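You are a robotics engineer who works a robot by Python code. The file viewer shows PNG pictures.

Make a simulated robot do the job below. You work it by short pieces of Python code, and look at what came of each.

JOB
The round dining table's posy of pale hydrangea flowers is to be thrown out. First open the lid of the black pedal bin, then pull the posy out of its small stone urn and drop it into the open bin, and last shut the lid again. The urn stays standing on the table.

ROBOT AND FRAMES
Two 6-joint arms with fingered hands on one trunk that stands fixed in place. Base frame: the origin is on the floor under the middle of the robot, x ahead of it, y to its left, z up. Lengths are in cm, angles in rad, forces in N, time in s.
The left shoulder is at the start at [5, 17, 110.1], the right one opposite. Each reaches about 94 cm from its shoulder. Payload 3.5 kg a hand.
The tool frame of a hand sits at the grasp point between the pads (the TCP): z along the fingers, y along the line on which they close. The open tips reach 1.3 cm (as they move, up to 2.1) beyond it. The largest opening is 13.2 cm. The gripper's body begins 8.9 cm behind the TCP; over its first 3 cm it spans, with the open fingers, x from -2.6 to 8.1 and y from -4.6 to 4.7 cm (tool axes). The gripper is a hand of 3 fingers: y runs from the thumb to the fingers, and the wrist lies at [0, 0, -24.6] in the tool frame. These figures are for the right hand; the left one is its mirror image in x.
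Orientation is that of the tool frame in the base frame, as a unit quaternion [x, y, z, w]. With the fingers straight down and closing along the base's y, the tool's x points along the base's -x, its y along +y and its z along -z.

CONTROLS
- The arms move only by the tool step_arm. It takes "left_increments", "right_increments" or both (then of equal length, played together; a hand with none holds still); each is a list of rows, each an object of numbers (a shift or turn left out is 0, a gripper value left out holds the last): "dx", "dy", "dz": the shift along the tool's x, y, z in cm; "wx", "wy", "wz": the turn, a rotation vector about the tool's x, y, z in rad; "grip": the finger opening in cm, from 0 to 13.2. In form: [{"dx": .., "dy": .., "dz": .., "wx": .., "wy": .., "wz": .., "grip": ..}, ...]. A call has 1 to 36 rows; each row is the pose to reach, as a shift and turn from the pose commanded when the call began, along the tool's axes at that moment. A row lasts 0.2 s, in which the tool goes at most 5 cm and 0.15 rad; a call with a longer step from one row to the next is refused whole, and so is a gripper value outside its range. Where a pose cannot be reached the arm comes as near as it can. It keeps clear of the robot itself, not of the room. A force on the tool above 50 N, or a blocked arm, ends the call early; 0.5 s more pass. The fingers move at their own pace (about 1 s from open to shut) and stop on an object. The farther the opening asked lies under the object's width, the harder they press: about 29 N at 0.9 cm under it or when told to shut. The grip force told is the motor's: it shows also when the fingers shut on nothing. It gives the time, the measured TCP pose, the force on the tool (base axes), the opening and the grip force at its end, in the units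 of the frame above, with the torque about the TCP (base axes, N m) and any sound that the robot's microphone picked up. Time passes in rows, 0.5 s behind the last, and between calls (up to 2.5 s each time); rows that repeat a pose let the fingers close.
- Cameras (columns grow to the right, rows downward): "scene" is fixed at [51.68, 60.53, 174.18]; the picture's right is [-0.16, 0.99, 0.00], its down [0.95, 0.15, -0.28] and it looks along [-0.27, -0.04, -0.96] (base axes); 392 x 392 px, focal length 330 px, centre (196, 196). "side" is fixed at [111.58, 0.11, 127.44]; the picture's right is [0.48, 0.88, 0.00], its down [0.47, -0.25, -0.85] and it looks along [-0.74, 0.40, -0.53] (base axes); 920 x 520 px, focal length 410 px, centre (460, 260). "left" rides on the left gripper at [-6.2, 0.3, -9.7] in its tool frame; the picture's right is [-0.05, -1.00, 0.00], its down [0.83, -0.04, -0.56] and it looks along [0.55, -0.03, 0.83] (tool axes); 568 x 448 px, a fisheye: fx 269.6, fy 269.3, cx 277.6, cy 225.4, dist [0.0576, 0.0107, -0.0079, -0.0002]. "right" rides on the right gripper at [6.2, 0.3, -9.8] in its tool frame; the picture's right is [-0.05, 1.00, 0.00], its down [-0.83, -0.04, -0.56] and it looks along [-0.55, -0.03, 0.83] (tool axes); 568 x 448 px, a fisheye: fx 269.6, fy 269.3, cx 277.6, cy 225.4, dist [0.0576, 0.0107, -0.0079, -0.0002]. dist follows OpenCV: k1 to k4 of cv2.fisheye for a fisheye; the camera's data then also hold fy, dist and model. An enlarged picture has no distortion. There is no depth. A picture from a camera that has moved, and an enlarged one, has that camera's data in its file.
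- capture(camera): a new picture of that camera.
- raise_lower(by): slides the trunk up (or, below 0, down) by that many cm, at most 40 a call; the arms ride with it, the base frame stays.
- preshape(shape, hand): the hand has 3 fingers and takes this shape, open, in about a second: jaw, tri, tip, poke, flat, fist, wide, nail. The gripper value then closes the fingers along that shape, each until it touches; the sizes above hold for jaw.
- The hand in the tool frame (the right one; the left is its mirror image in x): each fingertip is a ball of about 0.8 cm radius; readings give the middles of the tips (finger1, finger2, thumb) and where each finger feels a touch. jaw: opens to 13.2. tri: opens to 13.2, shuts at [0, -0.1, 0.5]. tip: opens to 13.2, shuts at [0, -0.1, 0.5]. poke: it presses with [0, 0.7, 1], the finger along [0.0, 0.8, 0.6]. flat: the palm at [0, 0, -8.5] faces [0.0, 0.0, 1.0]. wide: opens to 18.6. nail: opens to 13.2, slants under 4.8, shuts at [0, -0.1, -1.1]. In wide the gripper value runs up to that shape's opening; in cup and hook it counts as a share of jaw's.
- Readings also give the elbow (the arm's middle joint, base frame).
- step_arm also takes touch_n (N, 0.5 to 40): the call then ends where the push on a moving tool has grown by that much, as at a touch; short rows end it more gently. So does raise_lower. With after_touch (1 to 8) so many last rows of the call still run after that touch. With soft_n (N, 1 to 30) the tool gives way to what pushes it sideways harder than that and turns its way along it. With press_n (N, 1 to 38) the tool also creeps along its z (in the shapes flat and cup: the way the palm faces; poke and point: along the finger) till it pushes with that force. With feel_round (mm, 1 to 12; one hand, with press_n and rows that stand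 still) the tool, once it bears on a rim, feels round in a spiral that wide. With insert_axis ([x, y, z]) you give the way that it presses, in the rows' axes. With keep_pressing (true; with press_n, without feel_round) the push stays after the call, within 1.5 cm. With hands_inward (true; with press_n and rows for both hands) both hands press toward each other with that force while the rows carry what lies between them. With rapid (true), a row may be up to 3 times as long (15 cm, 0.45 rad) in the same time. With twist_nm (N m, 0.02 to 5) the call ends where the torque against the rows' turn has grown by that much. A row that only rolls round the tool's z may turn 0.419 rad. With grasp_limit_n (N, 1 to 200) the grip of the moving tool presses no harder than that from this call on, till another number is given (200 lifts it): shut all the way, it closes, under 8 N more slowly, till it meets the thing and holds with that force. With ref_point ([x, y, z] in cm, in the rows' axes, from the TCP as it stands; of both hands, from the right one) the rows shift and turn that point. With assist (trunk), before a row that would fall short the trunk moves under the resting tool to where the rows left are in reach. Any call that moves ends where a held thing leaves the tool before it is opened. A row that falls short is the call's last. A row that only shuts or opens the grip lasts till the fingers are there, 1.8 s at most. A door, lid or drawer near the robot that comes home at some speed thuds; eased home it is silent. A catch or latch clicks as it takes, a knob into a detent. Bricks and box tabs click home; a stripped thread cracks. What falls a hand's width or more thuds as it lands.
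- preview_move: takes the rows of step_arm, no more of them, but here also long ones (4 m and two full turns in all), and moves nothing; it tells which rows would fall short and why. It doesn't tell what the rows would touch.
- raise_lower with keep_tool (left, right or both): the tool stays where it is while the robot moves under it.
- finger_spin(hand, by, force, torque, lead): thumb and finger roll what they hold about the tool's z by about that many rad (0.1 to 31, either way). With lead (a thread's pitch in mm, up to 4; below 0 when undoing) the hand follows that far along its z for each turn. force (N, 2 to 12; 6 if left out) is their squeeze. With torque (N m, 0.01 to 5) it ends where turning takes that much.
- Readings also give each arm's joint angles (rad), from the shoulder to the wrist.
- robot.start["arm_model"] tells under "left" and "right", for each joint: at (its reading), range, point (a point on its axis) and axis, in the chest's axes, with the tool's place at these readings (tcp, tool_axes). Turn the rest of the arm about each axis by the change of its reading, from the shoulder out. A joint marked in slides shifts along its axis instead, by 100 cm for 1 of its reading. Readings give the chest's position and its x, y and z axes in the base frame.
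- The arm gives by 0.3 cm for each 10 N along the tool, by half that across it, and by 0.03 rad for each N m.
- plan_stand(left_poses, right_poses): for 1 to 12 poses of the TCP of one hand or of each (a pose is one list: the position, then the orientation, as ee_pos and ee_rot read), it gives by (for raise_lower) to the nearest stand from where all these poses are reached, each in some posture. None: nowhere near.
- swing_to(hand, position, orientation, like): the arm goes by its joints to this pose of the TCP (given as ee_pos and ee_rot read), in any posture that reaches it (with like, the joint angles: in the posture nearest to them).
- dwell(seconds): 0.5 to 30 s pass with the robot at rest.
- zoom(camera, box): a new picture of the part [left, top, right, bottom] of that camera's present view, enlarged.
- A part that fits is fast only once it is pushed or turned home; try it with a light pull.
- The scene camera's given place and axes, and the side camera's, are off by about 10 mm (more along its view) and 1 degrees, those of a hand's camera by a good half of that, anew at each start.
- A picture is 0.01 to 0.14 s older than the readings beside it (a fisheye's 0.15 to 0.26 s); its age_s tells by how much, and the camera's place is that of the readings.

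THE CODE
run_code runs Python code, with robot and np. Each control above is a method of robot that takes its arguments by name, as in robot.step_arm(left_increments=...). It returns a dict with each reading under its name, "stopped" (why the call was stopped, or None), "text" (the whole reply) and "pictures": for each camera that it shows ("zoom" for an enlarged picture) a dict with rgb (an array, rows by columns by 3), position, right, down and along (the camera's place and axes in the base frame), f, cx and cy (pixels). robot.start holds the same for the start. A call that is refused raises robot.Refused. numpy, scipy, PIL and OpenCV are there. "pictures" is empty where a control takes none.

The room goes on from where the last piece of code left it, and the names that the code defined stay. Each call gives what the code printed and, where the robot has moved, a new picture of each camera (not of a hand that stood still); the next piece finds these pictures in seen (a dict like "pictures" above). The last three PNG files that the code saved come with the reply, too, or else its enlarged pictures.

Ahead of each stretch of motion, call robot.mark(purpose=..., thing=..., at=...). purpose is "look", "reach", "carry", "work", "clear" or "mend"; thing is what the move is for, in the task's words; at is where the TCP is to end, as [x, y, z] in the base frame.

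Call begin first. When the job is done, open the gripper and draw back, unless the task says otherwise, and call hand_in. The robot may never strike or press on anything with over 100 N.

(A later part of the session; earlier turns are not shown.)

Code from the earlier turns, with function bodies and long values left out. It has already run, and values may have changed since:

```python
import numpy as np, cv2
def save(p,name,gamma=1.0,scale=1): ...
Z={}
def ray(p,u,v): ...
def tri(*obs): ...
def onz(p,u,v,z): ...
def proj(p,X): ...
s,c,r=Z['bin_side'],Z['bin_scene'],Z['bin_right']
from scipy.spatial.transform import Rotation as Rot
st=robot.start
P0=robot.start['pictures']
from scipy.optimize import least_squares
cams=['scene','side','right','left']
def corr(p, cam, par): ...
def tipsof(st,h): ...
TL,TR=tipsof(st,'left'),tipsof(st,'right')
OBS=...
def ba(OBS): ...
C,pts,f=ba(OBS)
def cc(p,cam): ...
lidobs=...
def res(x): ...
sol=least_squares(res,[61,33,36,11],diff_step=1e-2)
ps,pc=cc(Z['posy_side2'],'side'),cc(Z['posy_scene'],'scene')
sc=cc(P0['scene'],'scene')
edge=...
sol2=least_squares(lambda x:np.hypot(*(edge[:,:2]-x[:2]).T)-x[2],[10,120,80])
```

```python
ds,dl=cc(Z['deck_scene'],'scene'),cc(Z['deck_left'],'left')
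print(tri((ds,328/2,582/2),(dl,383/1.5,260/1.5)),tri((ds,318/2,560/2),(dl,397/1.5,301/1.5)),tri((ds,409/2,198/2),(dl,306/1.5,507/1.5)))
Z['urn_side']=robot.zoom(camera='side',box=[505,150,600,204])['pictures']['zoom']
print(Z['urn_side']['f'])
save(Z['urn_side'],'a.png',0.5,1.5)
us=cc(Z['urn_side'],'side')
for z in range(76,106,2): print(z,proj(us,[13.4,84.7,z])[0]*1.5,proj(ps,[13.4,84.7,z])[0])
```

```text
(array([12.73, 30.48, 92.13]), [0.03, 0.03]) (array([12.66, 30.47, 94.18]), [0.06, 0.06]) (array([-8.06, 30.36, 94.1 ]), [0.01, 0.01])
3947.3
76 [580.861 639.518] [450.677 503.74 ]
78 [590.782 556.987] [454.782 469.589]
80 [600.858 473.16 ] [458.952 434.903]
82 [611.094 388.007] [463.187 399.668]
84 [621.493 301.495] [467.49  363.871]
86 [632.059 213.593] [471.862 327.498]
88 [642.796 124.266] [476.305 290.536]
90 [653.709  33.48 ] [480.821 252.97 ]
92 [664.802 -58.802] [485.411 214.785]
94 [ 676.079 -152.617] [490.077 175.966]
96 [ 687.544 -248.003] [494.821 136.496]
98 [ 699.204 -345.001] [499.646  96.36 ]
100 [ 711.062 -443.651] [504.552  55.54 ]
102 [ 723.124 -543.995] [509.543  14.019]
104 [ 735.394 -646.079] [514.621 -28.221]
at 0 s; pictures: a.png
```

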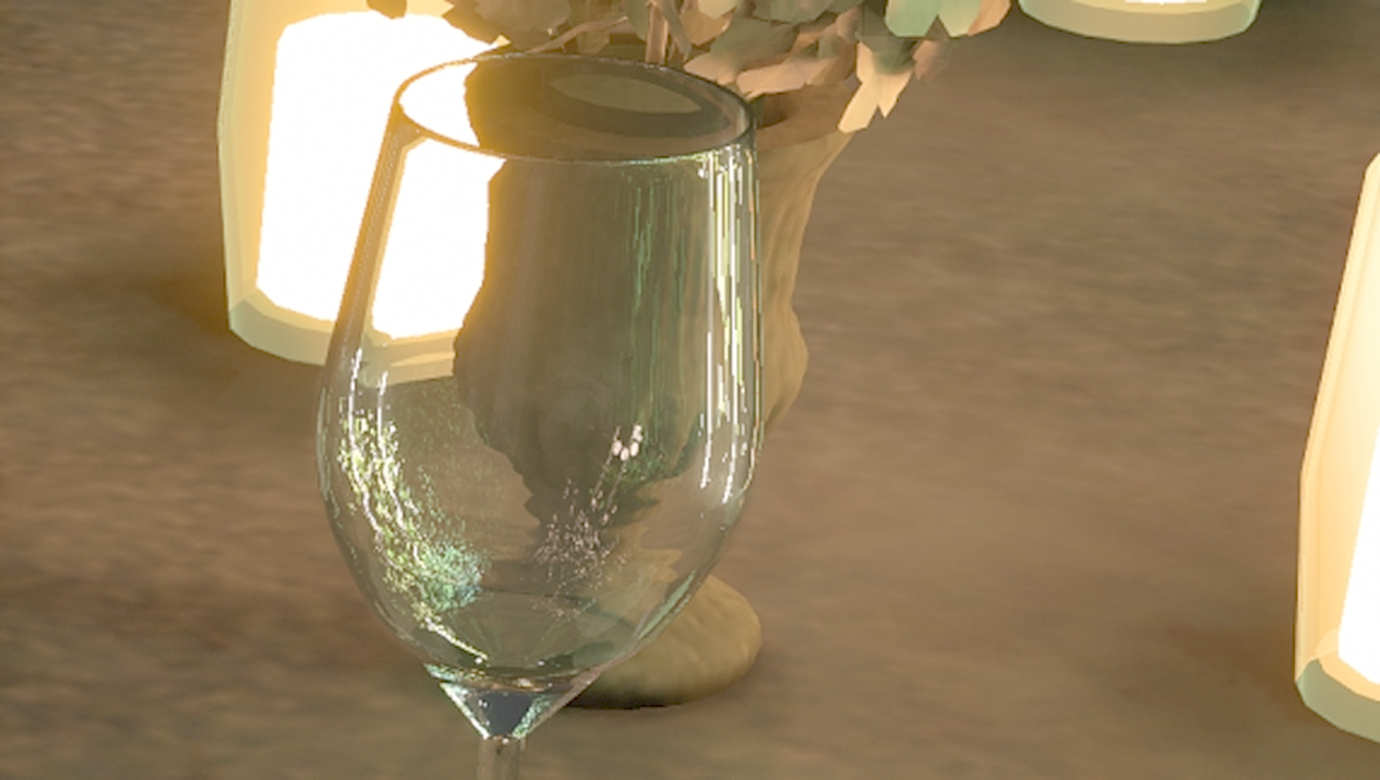

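```python
def unit(v): v=np.array(v,float);return v/np.linalg.norm(v)
def frame(z,y):
    z=unit(z);y=np.array(y,float);y=unit(y-z*(y@z));return np.stack([np.cross(y,z),y,z],1)
def dirv(yaw,pitch):
    a,b=np.radians([yaw,pitch]);return np.array([np.cos(a)*np.cos(b),np.sin(a)*np.cos(b),-np.sin(b)])
def pose7(p,R): return list(map(float,p))+list(map(float,Rot.from_matrix(R).as_quat()))
def arm(h,p,R,zs):
    sh=np.array([5.05,17.07 if h=='left' else -16.93,zs]);w=np.array(p)-24.6*R[:,2];v=w-sh;L=np.linalg.norm(v);f=v/L
    return dict(w=w.round(1),L=round(L,1),yaw=round(np.degrees(np.arctan2(f[1],f[0]))),el=round(np.degrees(np.arcsin(f[2]))),wp=round(np.degrees(np.arccos(f@R[:,2]))))
H=np.array([57.4,46.2,36.3]);U=unit([7.5,-25.65,0]);A=np.cross([0,0,1.],U);print(A)
UP=np.array([0,0,1.])
def lidpt(th,r,n=0,a=0):
    t=np.radians(th);return H+r*(U*np.cos(t)+UP*np.sin(t))+n*(-U*np.sin(t)+UP*np.cos(t))+a*A
def lidn(th): t=np.radians(th);return -U*np.sin(t)+UP*np.cos(t)
for yaw,pitch in [(55,10),(55,20),(65,20),(65,30),(60,40),(80,20)]:
    R=frame(dirv(yaw,pitch),UP);p=lidpt(0,26)
    print(yaw,pitch,robot.plan_stand(right_poses=[pose7(p,R)])['text'],arm('right',p,R,90))
```

```text
[ 0.96   0.281 -0.   ]
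55 10 by: -50.0 {'w': array([50.8,  1.4, 40.6]), 'L': np.float64(69.8), 'yaw': 22, 'el': -45, 'wp': 45}
55 20 by: -50.0 {'w': array([51.4,  2.3, 44.7]), 'L': np.float64(67.6), 'yaw': 23, 'el': -42, 'wp': 35}
65 20 by: -50.0 {'w': array([54.9,  0.3, 44.7]), 'L': np.float64(69.5), 'yaw': 19, 'el': -41, 'wp': 44}
65 30 by: -50.0 {'w': array([55.7,  1.9, 48.6]), 'L': np.float64(68.1), 'yaw': 20, 'el': -37, 'wp': 37}
60 40 by: -50.0 {'w': array([55.3,  4.9, 52.1]), 'L': np.float64(66.6), 'yaw': 24, 'el': -35, 'wp': 29}
80 20 by: -50.0 {'w': array([60.7, -1.5, 44.7]), 'L': np.float64(73.4), 'yaw': 15, 'el': -38, 'wp': 58}
at 0 s; pictures: scene, side
```

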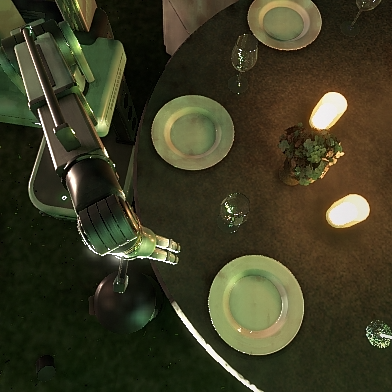

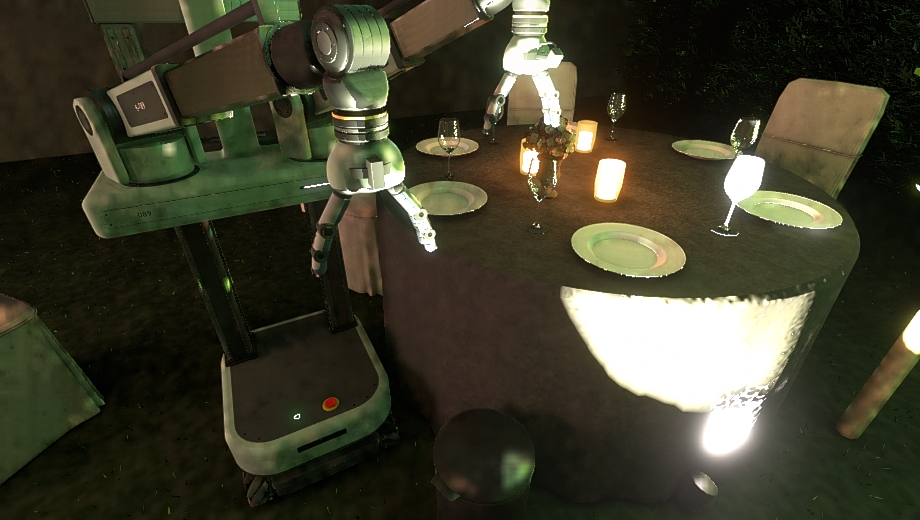

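```python
CMD={h:(np.array(st[h+'_ee_pos']),Rot.from_quat(st[h+'_ee_rot']).as_matrix()) for h in ['left','right']}
def row(h,p,R,g=None,base=None):
    p0,R0=base or CMD[h];d=R0.T@(np.array(p)-p0);w=Rot.from_matrix(R0.T@R).as_rotvec()
    r=dict(dx=d[0],dy=d[1],dz=d[2],wx=w[0],wy=w[1],wz=w[2]);r={k:float(v) for k,v in r.items()}
    if g is not None:r['grip']=float(g)
    return r
R=frame(dirv(55,20),UP);p=lidpt(0,26)
for dz in [20,25,30,35,40]:
    o=robot.preview_move(right_increments=[row('right',p+[0,0,dz],R)])
    print(dz,arm('right',p,R,110.1-dz),o['text'])
for dz in range(0,52,4):
    print(dz,robot.plan_stand(right_poses=[pose7(p+[0,0,dz],R)])['text'])
```

```text
20 {'w': array([51.4,  2.3, 44.7]), 'L': np.float64(67.7), 'yaw': 23, 'el': -42, 'wp': 35} every row is in reach
right fingertips at the last pose, as now bent (base frame): [[65.4, 24.4, 63.2], [67.4, 23.0, 63.2], [63.4, 19.4, 49.2]]
25 {'w': array([51.4,  2.3, 44.7]), 'L': np.float64(64.4), 'yaw': 23, 'el': -39, 'wp': 34} every row is in reach
right fingertips at the last pose, as now bent (base frame): [[65.4, 24.4, 68.2], [67.4, 23.0, 68.2], [63.4, 19.4, 54.2]]
30 {'w': array([51.4,  2.3, 44.7]), 'L': np.float64(61.4), 'yaw': 23, 'el': -35, 'wp': 32} every row is in reach
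right fingertips at the last pose, as now bent (base frame): [[65.4, 24.4, 73.2], [67.4, 23.0, 73.2], [63.4, 19.4, 59.2]]
35 {'w': array([51.4,  2.3, 44.7]), 'L': np.float64(58.7), 'yaw': 23, 'el': -31, 'wp': 31} every row is in reach
right fingertips at the last pose, as now bent (base frame): [[65.4, 24.4, 78.2], [67.4, 23.0, 78.2], [63.4, 19.4, 64.2]]
40 {'w': array([51.4,  2.3, 44.7]), 'L': np.float64(56.3), 'yaw': 23, 'el': -27, 'wp': 30} every row is in reach
right fingertips at the last pose, as now bent (base frame): [[65.4, 24.4, 83.2], [67.4, 23.0, 83.2], [63.4, 19.4, 69.2]]
0 by: -50.0
4 by: -40.0
8 by: -40.0
12 by: -30.0
16 by: -30.0
20 by: -30.0
24 by: -20.0
28 by: -20.0
32 by: -10.0
36 by: -10.0
40 by: -10.0
44 by: 0.0
48 by: 0.0
at 0 s; pictures: scene, side
```

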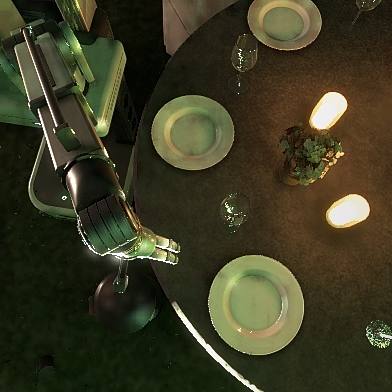

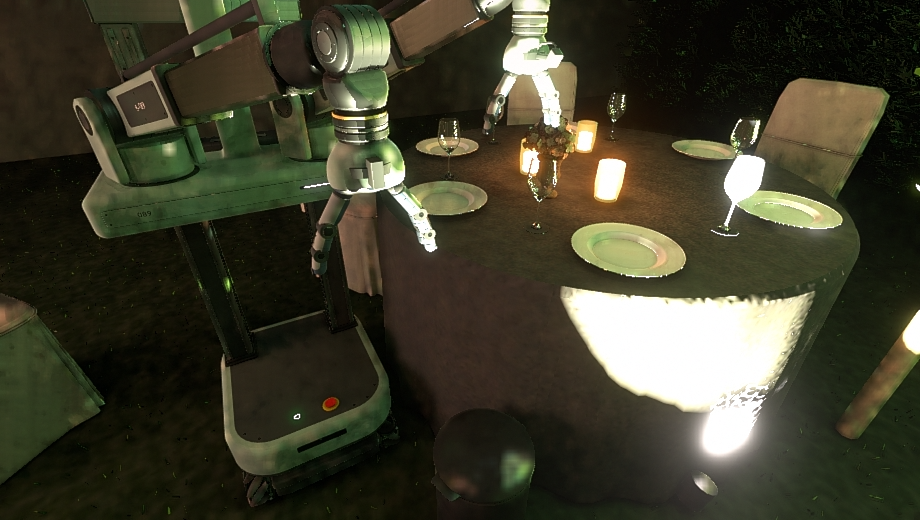

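```python
for el in [-20,-30,-40,-45,-50,-55]:
    f=dirv(23,-el);w=np.array([5.05,-16.93,110.15])+60*f;R=frame(dirv(55,20),UP);p=w+24.6*R[:,2]
    o=robot.preview_move(right_increments=[row('right',p,R)])
    print(el,o['text'].split('\n')[0:3],robot.plan_stand(right_poses=[pose7(p,R)])['text'])
print(o.keys())
sd=cc(Z['deck_side'],'side')
print(onz(sd,66,346,95.5),onz(sd,108,428,88.5),onz(sd,118,369,94.15), onz(sd,130,396,92.1))
print(tri((dl,493/1.5,256/1.5),(sd,118,369))) 
for x in [15,16,17,18,19]:
    o,d=ray(dl,493/1.5,256/1.5);o2,d2=ray(sd,118,369);print(x,o+d*(x-o[0])/d[0],o2+d2*(x-o2[0])/d2[0])
```

```text
-20 ['every row is in reach', 'right fingertips at the last pose, as now bent (base frame): [[70.9, 27.2, 88.1], [72.9, 25.8, 88.1], [68.9, 22.2, 74.2]]'] by: -20.0
-30 ['every row is in reach', 'right fingertips at the last pose, as now bent (base frame): [[66.8, 25.4, 78.6], [68.8, 24.1, 78.6], [64.8, 20.5, 64.7]]'] by: -10.0
-40 ['every row is in reach', 'right fingertips at the last pose, as now bent (base frame): [[61.3, 23.1, 70.1], [63.3, 21.7, 70.1], [59.3, 18.2, 56.1]]'] by: -10.0
-45 ['every row is in reach', 'right fingertips at the last pose, as now bent (base frame): [[58.0, 21.7, 66.2], [60.0, 20.3, 66.2], [56.1, 16.8, 52.2]]'] by: -10.0
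-50 ['every row is in reach', 'right fingertips at the last pose, as now bent (base frame): [[54.5, 20.2, 62.7], [56.5, 18.8, 62.7], [52.5, 15.3, 48.7]]'] by: -10.0
-55 ['right hand would fall short: row 1 (row 1: joint 2 at its end (1 is at the shoulder); short by 2.1 cm and 0.052 rad; the last pose is in reach with the trunk moved by -5.0 cm; with assist the robot looks for a place from which the rows are in reach)', 'right fingertips at the last pose, as now bent (base frame): [[50.7, 18.6, 59.5], [52.6, 17.2, 59.5], [48.7, 13.6, 45.5]]'] by: -10.0
dict_keys(['stopped', 'text', 'right hand would fall short', 'right fingertips at the last pose, as now bent (base frame)', 'pictures'])
[ 13.63 -29.18  95.5 ] [ 13.72 -29.16  88.5 ] [ 16.61 -26.05  94.15] [ 17.14 -25.98  92.1 ]
(array([-64.43, -34.58,  51.61]), [19.18, 19.18])
15 [15.    26.334 93.349] [ 15.    -26.491  93.573]
16 [16.    26.934 94.05 ] [ 16.    -26.217  93.931]
17 [17.    27.533 94.75 ] [ 17.    -25.944  94.288]
18 [18.    28.132 95.45 ] [ 18.    -25.671  94.646]
19 [19.    28.732 96.15 ] [ 19.    -25.398  95.004]
at 0 s; pictures: scene, side
```

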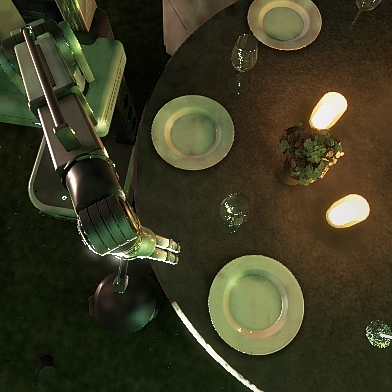

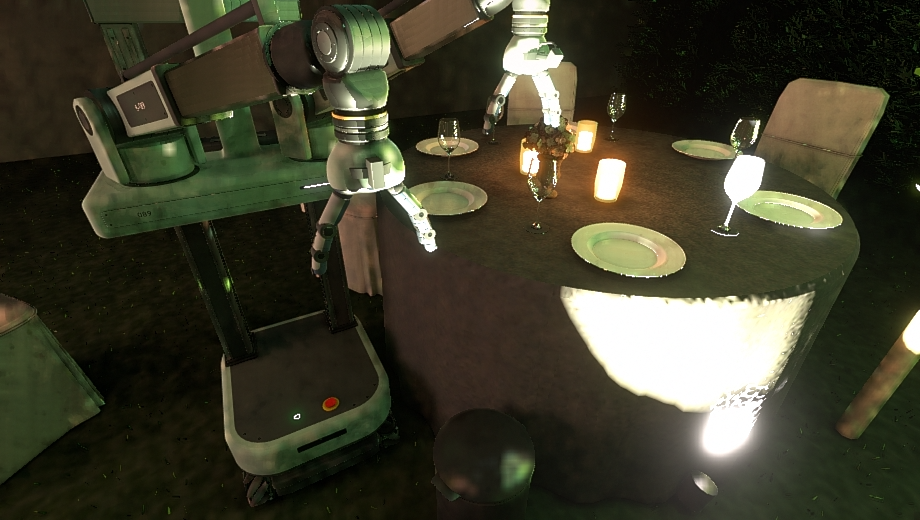

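```python
from scipy.spatial.transform import Slerp, RotationSpline
from scipy.interpolate import CubicSpline, PchipInterpolator
GRIP={'left':13.2,'right':13.2}
def path(h,wps,n=None,vmax=4.2,wmax=0.13,ease=True):
    p0,R0=CMD[h];P=[p0]+[np.array(w[0],float) for w in wps];Rs=[R0]+[w[1] for w in wps]
    G=[GRIP[h]]
    for w in wps:G.append(w[2] if len(w)>2 and w[2] is not None else G[-1])
    s=[0]
    for i in range(1,len(P)):
        s.append(s[-1]+max(np.linalg.norm(P[i]-P[i-1])/vmax,Rot.from_matrix(Rs[i-1].T@Rs[i]).magnitude()/wmax,1e-3))
    s=np.array(s)
    fp=CubicSpline(s,np.array(P),bc_type='natural') if len(P)>2 else (lambda t:P[0]+np.outer(t/s[-1],P[1]-P[0]))
    fr=RotationSpline(s,Rot.from_matrix(np.array(Rs))) if len(P)>2 else Slerp(s,Rot.from_matrix(np.array(Rs)))
    def sample(n):
        k=np.arange(1,n+1);v=np.minimum(1,np.minimum(k,n+1-k)/3.) if ease else np.ones(n)
        t=np.minimum(np.cumsum(v)/v.sum()*s[-1],s[-1])
        return list(zip(fp(t),fr(t).as_matrix(),np.interp(t,s,G)))
    if n: return sample(n)
    n=max(1,int(np.ceil(s[-1])))
    while True:
        L=sample(n);q=[(p0,R0)]+L
        if all(np.linalg.norm(q[i+1][0]-q[i][0])<=vmax*1.1 and Rot.from_matrix(q[i][1].T@q[i+1][1]).magnitude()<=wmax*1.1 for i in range(n)):return L
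        n+=1
def rows(h,L): return [row(h,*x) for x in L]
def sync(o,hands=('left','right')):
    for h in hands: CMD[h]=(np.array(o[h+'_ee_pos']),Rot.from_quat(o[h+'_ee_rot']).as_matrix())
def go(left=None,right=None,show=True,**kw):
    global LAST
    a={}
    if left:a['left_increments']=rows('left',left)
    if right:a['right_increments']=rows('right',right)
    o=robot.step_arm(**a,**kw);LAST=o
    for h,L in (('left',left),('right',right)):
        if L:
            if o['stopped']: sync(o,[h])
            else: CMD[h]=(np.array(L[-1][0]),L[-1][1])
            GRIP[h]=L[-1][2]
            print(h,'pos err',(np.array(o[h+'_ee_pos'])-L[-1][0]).round(2),'rot err',round(Rot.from_matrix(Rot.from_quat(o[h+'_ee_rot']).as_matrix().T@L[-1][1]).magnitude(),3))
    if show: print(o['text'])
    return o
def pv(left=None,right=None):
    a={}
    if left:a['left_increments']=rows('left',left)
    if right:a['right_increments']=rows('right',right)
    print(robot.preview_move(**a)['text'])
POSY=np.array([13.6,85.0,96.0])
RL=frame(dirv(82,45),dirv(172,0));pL=POSY-14.5*RL[:,2]
RR=frame(dirv(68,25),UP);pR=lidpt(0,26)-9*RR[:,2]
RLm=frame(dirv(55,70),dirv(135,0))
wl=[([31,63,109.5],RLm,13.2),(pL,RL,13.2)];wr=[(pR+[0,0,25],RR,5.0)]
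n=max(len(path('left',wl)),len(path('right',wr)));print(n,pL,pR)
Ll,Lr=path('left',wl,n),path('right',wr,n)
for a,b in zip(Ll,Lr):print(a[0].round(1),arm('left',a[0],a[1],110.15),b[0].round(1),arm('right',b[0],b[1],110.15))
pv(Ll,Lr)
```

```text
14 [ 12.173  74.847 106.253] [61.641 13.682 40.104]
[ 45.4  49.4 109.4] {'w': array([ 45. ,  49.1, 134. ]), 'L': np.float64(56.5), 'yaw': 39, 'el': 25, 'wp': 114} [65.2 12.4 99.8] {'w': array([ 65. ,  11.6, 124.4]), 'L': np.float64(67.9), 'yaw': 25, 'el': 12, 'wp': 101}
[ 44.   50.9 109.6] {'w': array([ 42.9,  50.1, 134.1]), 'L': np.float64(55.6), 'yaw': 41, 'el': 26, 'wp': 112} [65.  12.4 97.8] {'w': array([ 64.5,  10.2, 122.3]), 'L': np.float64(66.5), 'yaw': 24, 'el': 11, 'wp': 97}
[ 41.9  53.1 109.7] {'w': array([ 39.8,  51.6, 134.2]), 'L': np.float64(54.5), 'yaw': 45, 'el': 26, 'wp': 110} [64.7 12.6 94.8] {'w': array([ 63.7,   8. , 119. ]), 'L': np.float64(64.3), 'yaw': 23, 'el': 8, 'wp': 91}
[ 39.7  55.4 109.8] {'w': array([ 36.7,  53. , 134.1]), 'L': np.float64(53.5), 'yaw': 49, 'el': 27, 'wp': 108} [64.4 12.7 91.8] {'w': array([ 62.8,   5.9, 115.5]), 'L': np.float64(62.3), 'yaw': 22, 'el': 5, 'wp': 85}
[ 37.3  57.7 109.8] {'w': array([ 33.7,  54.2, 133.9]), 'L': np.float64(52.5), 'yaw': 52, 'el': 27, 'wp': 105} [64.1 12.8 88.9] {'w': array([ 61.8,   3.9, 111.7]), 'L': np.float64(60.5), 'yaw': 20, 'el': 1, 'wp': 79}
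[ 34.9  59.9 109.8] {'w': array([ 30.6,  55.2, 133.6]), 'L': np.float64(51.5), 'yaw': 56, 'el': 27, 'wp': 102} [63.8 12.9 85.9] {'w': array([ 60.8,   2. , 107.8]), 'L': np.float64(59.0), 'yaw': 19, 'el': -2, 'wp': 73}
[ 32.2  62.1 109.6] {'w': array([ 27.5,  55.9, 132.9]), 'L': np.float64(50.3), 'yaw': 60, 'el': 27, 'wp': 99} [63.5 13.  82.9] {'w': array([ 59.8,   0.3, 103.6]), 'L': np.float64(57.8), 'yaw': 17, 'el': -6, 'wp': 67}
[ 29.3  64.3 109.3] {'w': array([ 24.3,  56.3, 132.1]), 'L': np.float64(48.9), 'yaw': 64, 'el': 27, 'wp': 94} [63.2 13.1 80. ] {'w': array([58.7, -1.4, 99.3]), 'L': np.float64(56.9), 'yaw': 16, 'el': -11, 'wp': 61}
[ 26.1  66.4 108.9] {'w': array([ 21.2,  56.6, 130.8]), 'L': np.float64(47.4), 'yaw': 68, 'el': 26, 'wp': 89} [62.9 13.2 77. ] {'w': array([57.7, -2.9, 94.8]), 'L': np.float64(56.6), 'yaw': 15, 'el': -16, 'wp': 56}
[ 22.8  68.5 108.3] {'w': array([ 18.1,  56.7, 129.3]), 'L': np.float64(45.9), 'yaw': 72, 'el': 25, 'wp': 83} [62.6 13.3 74. ] {'w': array([56.6, -4.2, 90.2]), 'L': np.float64(56.7), 'yaw': 14, 'el': -21, 'wp': 52}
[ 19.3  70.7 107.7] {'w': array([ 15.1,  56.8, 127.6]), 'L': np.float64(44.6), 'yaw': 76, 'el': 23, 'wp': 77} [62.2 13.5 71. ] {'w': array([55.5, -5.3, 85.4]), 'L': np.float64(57.4), 'yaw': 13, 'el': -26, 'wp': 50}
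[ 15.8  72.8 107. ] {'w': array([ 12.4,  57.1, 125.6]), 'L': np.float64(43.5), 'yaw': 80, 'el': 21, 'wp': 70} [61.9 13.6 68.1] {'w': array([54.4, -6.3, 80.5]), 'L': np.float64(58.5), 'yaw': 12, 'el': -30, 'wp': 49}
[ 13.4  74.1 106.5] {'w': array([ 10.6,  57.4, 124.3]), 'L': np.float64(43.1), 'yaw': 82, 'el': 19, 'wp': 66} [61.7 13.6 66.1] {'w': array([53.7, -6.8, 77.2]), 'L': np.float64(59.6), 'yaw': 12, 'el': -34, 'wp': 49}
[ 12.2  74.8 106.3] {'w': array([  9.8,  57.6, 123.6]), 'L': np.float64(43.0), 'yaw': 83, 'el': 18, 'wp': 63} [61.6 13.7 65.1] {'w': array([53.3, -7. , 75.5]), 'L': np.float64(60.2), 'yaw': 12, 'el': -35, 'wp': 49}
every row is in reach
left fingertips at the last pose, as now bent (base frame): [[5.0, 77.1, 106.9], [4.8, 75.4, 105.2], [19.6, 74.1, 106.1]]
right fingertips at the last pose, as now bent (base frame): [[61.8, 17.4, 71.7], [64.0, 16.5, 71.7], [60.5, 11.1, 58.3]]
at 0 s; pictures: scene, side
```

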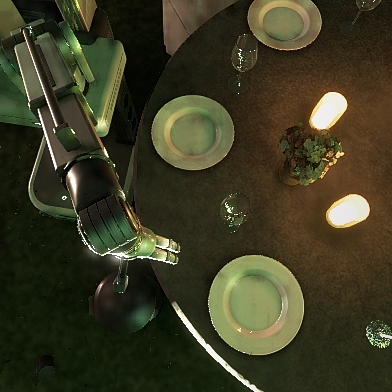

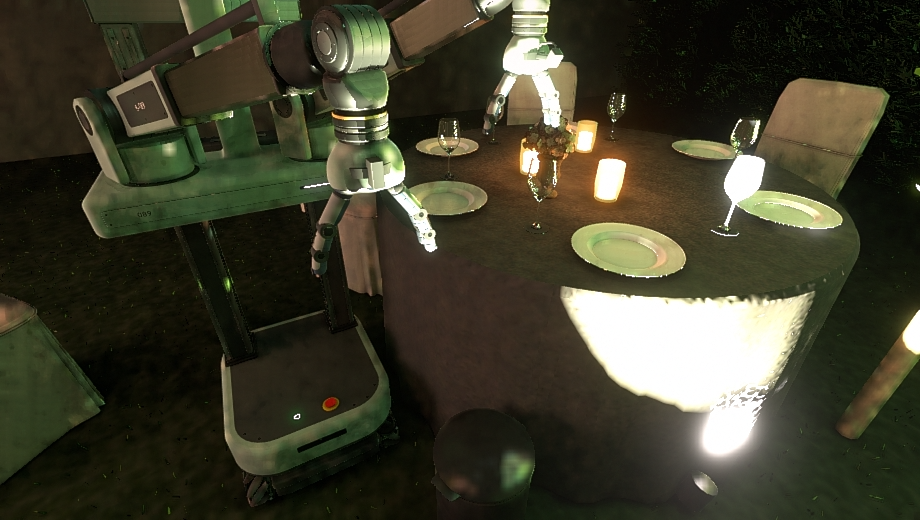

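```python
robot.mark(purpose='reach',thing='lid of the black pedal bin',at=[float(x) for x in pR])
o=go(Ll,Lr)
S1=o
PZ1=robot.zoom(camera='left',box=[150,0,410,260])['pictures']['zoom']
save(PZ1,'a.png',0.6,1.6)
BZ1=robot.zoom(camera='side',box=[380,290,620,520])['pictures']['zoom']
save(BZ1,'b.png',0.6,1.3)
```

```text
left pos err [-0.04  0.02  0.01] rot err 0.006
right pos err [-0.1  -0.07 -0.05] rot err 0.004
t: 4.2
left_ee_pos: [12.13, 74.87, 106.26]
left_ee_rot: [-0.607, 0.697, 0.248, 0.289]
left_ft_force: [0.0, -0.3, 0.4]
left_torque: [0.01, -0.02, 0.0]
left_gripper_width: 13.21
left_grip_force: 0.1
left_shape: jaw
left_fingertips: [[-1.22, 7.39, 0.52], [1.28, 7.44, 0.51], [-0.04, -7.52, 0.41]]
left_joint angles: [1.457, 1.895, 0.0, 0.012, 0.024, -1.115, 1.545]
left_elbow: [8.44, 47.84, 120.62]
right_ee_pos: [61.54, 13.61, 65.05]
right_ee_rot: [0.161, 0.829, 0.526, 0.103]
right_ft_force: [-0.4, -0.1, -0.7]
right_torque: [-0.01, 0.05, 0.04]
right_gripper_width: 4.92
right_grip_force: 0.1
right_shape: jaw
right_fingertips: [[1.18, 3.37, 0.65], [-1.27, 3.29, 0.56], [-0.03, -3.43, 0.43]]
right_joint angles: [-0.204, 0.96, 0.0, 0.182, 1.491, -0.857, -2.019]
right_elbow: [45.2, -8.62, 81.34]
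left joints allow a turn about the tool's z of: [4.538, -1.396]
right joints allow a turn about the tool's z of: [4.887, -0.873]
trunk travel left (down, up): [-58.6, 12.4]
chest position: [0.03, 0.02, 110.16]
chest axes: [[1.0, 0.0, 0.0003], [0.0, 1.0, -0.0007], [-0.0003, 0.0007, 1.0]]
at 4 s; pictures: scene, right, left, side, a.png, b.png
```

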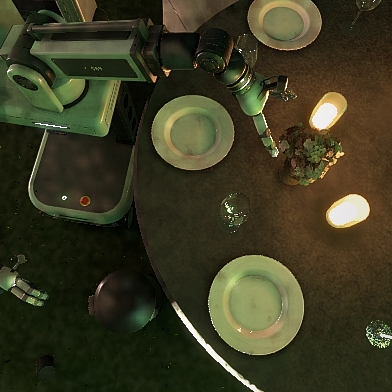

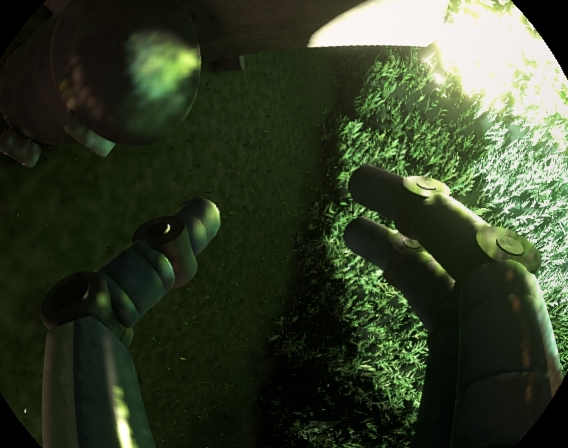

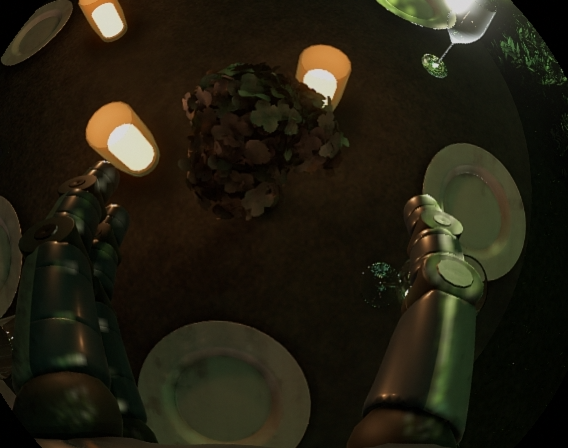

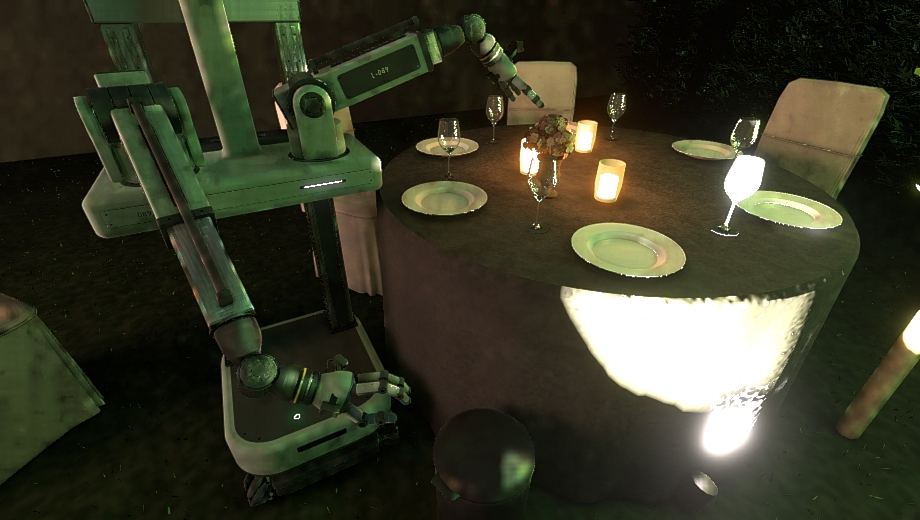

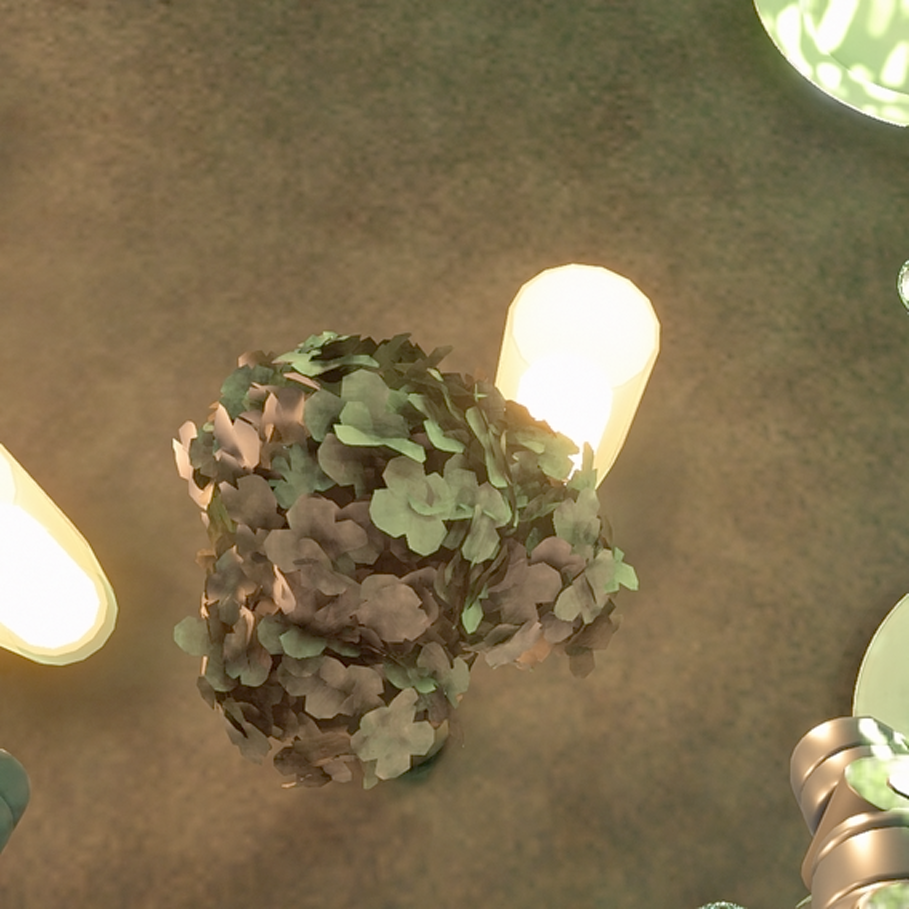

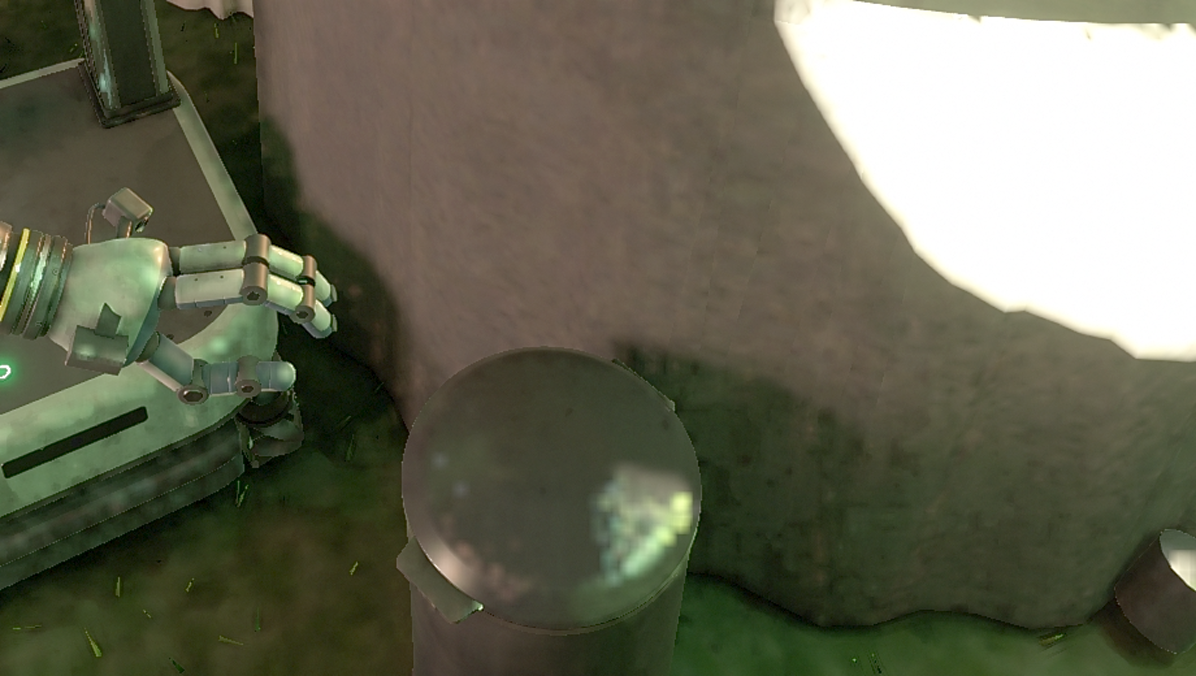

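```python
BR1=robot.zoom(camera='right',box=[0,0,210,210])['pictures']['zoom']
BS1=robot.zoom(camera='scene',box=[75,250,175,350])['pictures']['zoom']
TS1=robot.zoom(camera='side',box=[330,350,483,437])['pictures']['zoom']
TC1=robot.zoom(camera='scene',box=[0,250,66,316])['pictures']['zoom']
save(BR1,'a.png',0.5,1.6)
robot.mark(purpose='reach',thing='lid of the black pedal bin',at=[float(x) for x in pR])
o=robot.raise_lower(by=-25,keep_tool='left');print(o['text']);S2=o
sync(o)
BR2=robot.zoom(camera='right',box=[130,20,400,290])['pictures']['zoom']
save(BR2,'b.png',0.5,1.6)
BZ2=robot.zoom(camera='side',box=[350,400,562,520])['pictures']['zoom']
save(BZ2,'c.png',0.6,1.3)
```

```text
t: 8.6
left_ee_pos: [12.19, 74.84, 106.36]
left_ee_rot: [-0.606, 0.698, 0.248, 0.29]
left_ft_force: [-0.2, 0.0, 0.6]
left_torque: [-0.01, 0.01, 0.02]
left_gripper_width: 13.21
left_grip_force: 0.0
left_shape: jaw
left_fingertips: [[-1.22, 7.39, 0.52], [1.28, 7.44, 0.51], [-0.04, -7.52, 0.41]]
left_joint angles: [1.457, 2.328, 0.0, 0.141, 0.023, -1.546, 1.553]
left_elbow: [8.97, 50.3, 116.87]
right_ee_pos: [61.67, 13.85, 40.32]
right_ee_rot: [0.161, 0.829, 0.526, 0.103]
right_ft_force: [0.4, 0.1, 0.3]
right_torque: [-0.03, 0.0, 0.04]
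right_gripper_width: 4.92
right_grip_force: 0.0
right_shape: jaw
right_fingertips: [[1.18, 3.37, 0.65], [-1.27, 3.29, 0.56], [-0.03, -3.43, 0.43]]
right_joint angles: [-0.204, 0.96, 0.0, 0.183, 1.492, -0.857, -2.019]
right_elbow: [45.13, -8.74, 56.67]
trunk travel left (down, up): [-33.6, 37.4]
chest position: [-0.04, 0.18, 85.25]
chest axes: [[1.0, 0.0, 0.0003], [0.0, 1.0, -0.0007], [-0.0003, 0.0007, 1.0]]
at 9 s; pictures: scene, right, side, a.png, b.png, c.png
```

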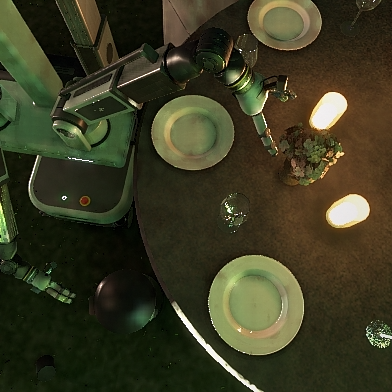

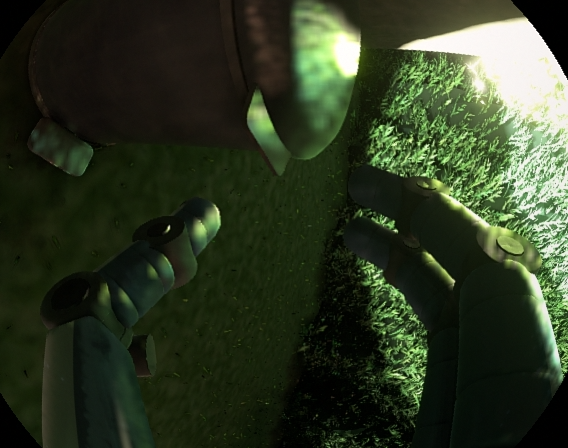

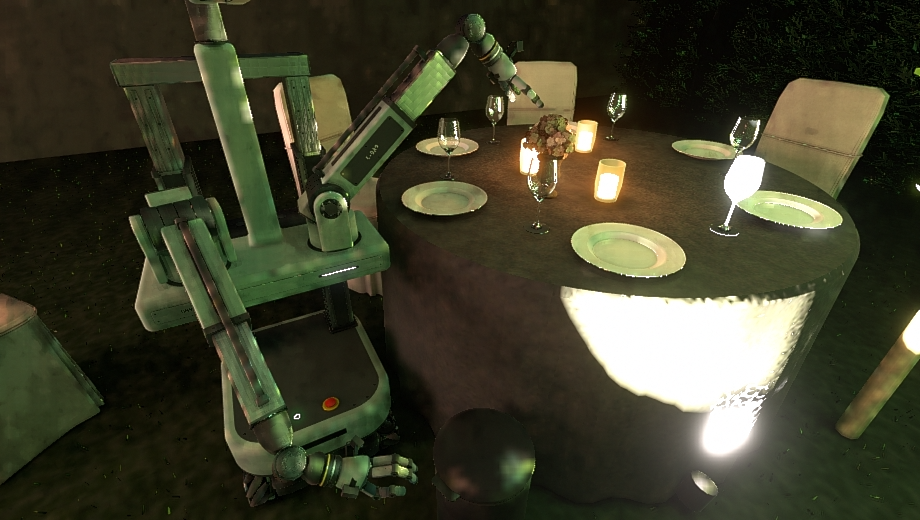

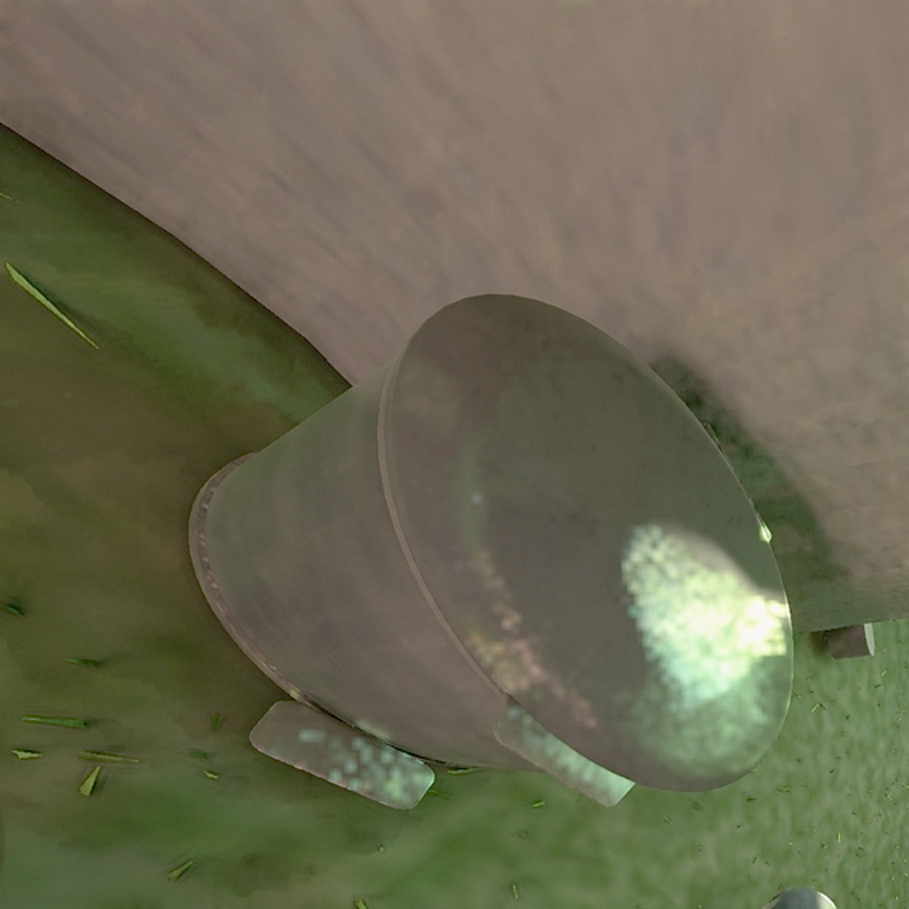

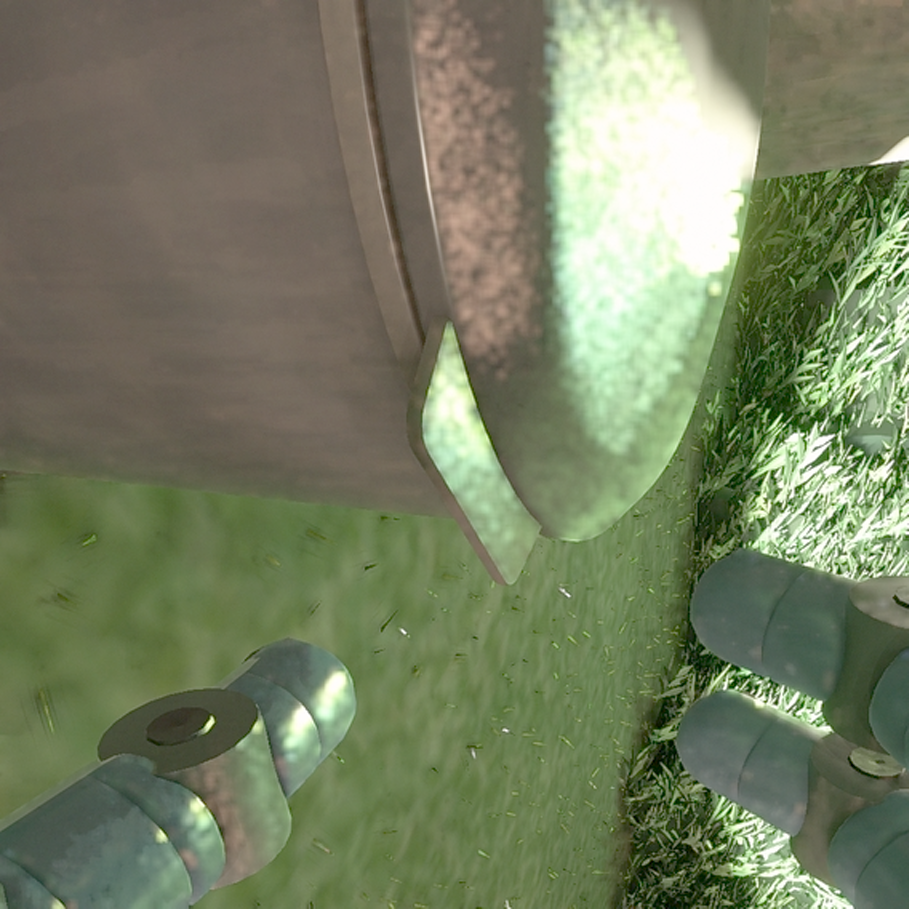

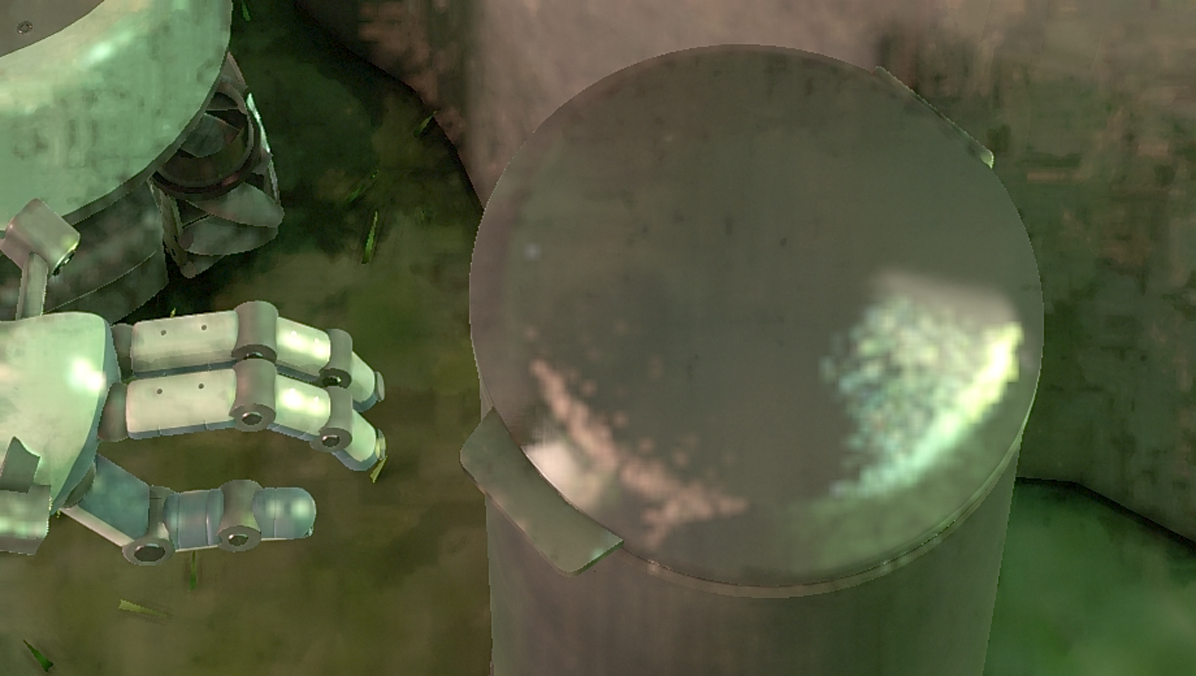

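```python
T2=tipsof(S2,'right')
OBS2=[o for o in OBS if not (o[0]=='right' and not isinstance(o[2],str))]+[
('right',BR2,'rootA',451/1.6,322/1.6,1.5),('right',BR1,'rootA',508/1.6,695/1.6,1.5),('side',BZ2,'rootA',494/1.3,408/1.3,2),('scene',c,'rootA',76,178,1.5),('left',Z['left_bin'],'rootA',510/1.5,339/1.5,1.5),('right',r,'rootA',112,366,2.5),
('right',BR2,'rootB',541/1.6,527/1.6,1.5),('right',BR1,'rootB',635/1.6,783/1.6,1.5),('side',BZ2,'rootB',623/1.3,541/1.3,2),('scene',c,'rootB',81,255,1.5),('left',Z['left_bin'],'rootB',508/1.5,186/1.5,1.5),('right',r,'rootB',132,457,2),
('right',BR2,'tabA',419/1.6,440/1.6,5),('right',BR1,'tabA',491/1.6,737/1.6,3),('right',BR2,'tabB',513/1.6,588/1.6,3),('right',BR1,'tabB',613/1.6,810/1.6,2),
('right',BR1,'hinB',770/1.6,538/1.6,3),
('side',BZ2,T2[2],292/1.3,512/1.3,3),('side',BZ2,T2[1],362/1.3,447/1.3,3),
('right',BR2,T2[0],745/1.6,603/1.6,5),('right',BR2,T2[1],725/1.6,740/1.6,5),('right',BR2,T2[2],300/1.6,695/1.6,6),
]
C,pts,f=ba(OBS2)
for k in C: print(k,np.degrees(C[k][:3]),C[k][3:])
for k in pts: print(k,pts[k])
for o_,e in zip(OBS2,f[:2*len(OBS2)].reshape(-1,2)):
    if np.abs(e).max()>1:print(o_[0],o_[2],e)
b2=cc(BR2,'right');b1=cc(BR1,'right')
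# lid's skirt top edge circle (at tab height)
zt=(pts['rootA'][2]+pts['rootB'][2])/2
e=np.array([onz(b2,u/1.6,v/1.6,zt) for u,v in [(408,0),(419,130),(435,240),(451,322),(490,440),(541,527)]]);print(e)
lidobs2=lidobs+[('right',BR1,np.array([(490,294),(385,420),(400,520),(470,655),(700,791),(792,640)])/1.6)]
def res(x):
    return [np.hypot(*(onz(cc(p,cam),u,v,zt)[:2]-x[:2]))-x[2] for cam,p,uv in lidobs2 for u,v in uv]
sol=least_squares(res,[61,33,12],diff_step=1e-2,loss='soft_l1',f_scale=.1);print(sol.x,np.round(sol.fun,2))
```

```text
scene [-0.364  0.723 -0.004] [-0.461  0.206 -0.115]
side [ 0.624 -0.166 -0.415] [-0.057 -0.478 -0.618]
right [ 0.225 -0.065 -0.053] [-0.243 -0.081  1.626]
left [-0.188  0.326  0.079] [0.674 0.351 0.35 ]
gA [30.71 68.02 75.57]
gB [-17.41  64.9   75.66]
hinA [53.93 45.63 35.93]
hinB [60.46 47.36 36.14]
lamp [97.9   1.84 10.  ]
lamp2 [86.13 95.47 10.43]
led [21.15 -4.55 26.96]
rootA [60.38 21.97 35.77]
rootB [67.68 24.14 35.72]
tabA [61.5  19.71 35.66]
tabB [67.9  21.65 35.77]
[[55.74 23.28 35.75]
 [57.29 22.62 35.75]
 [58.91 22.22 35.75]
 [60.39 22.03 35.75]
 [63.46 22.42 35.75]
 [67.63 24.11 35.75]]
[60.618 34.44  12.442] [ 0.13  0.01  0.06  0.7   0.11  0.9  -0.14 -0.14 -0.06 -0.54 -0.13 -0.31 -0.16 -0.39  0.03 -0.14 -0.06 -0.21  0.11  0.14 -0.03  0.03 -0.2   0.02
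  0.    0.15 -0.01 -0.04 -0.03  0.07  0.17  0.25  0.02  0.39]
at 9 s; pictures: none, as the robot has not moved
```

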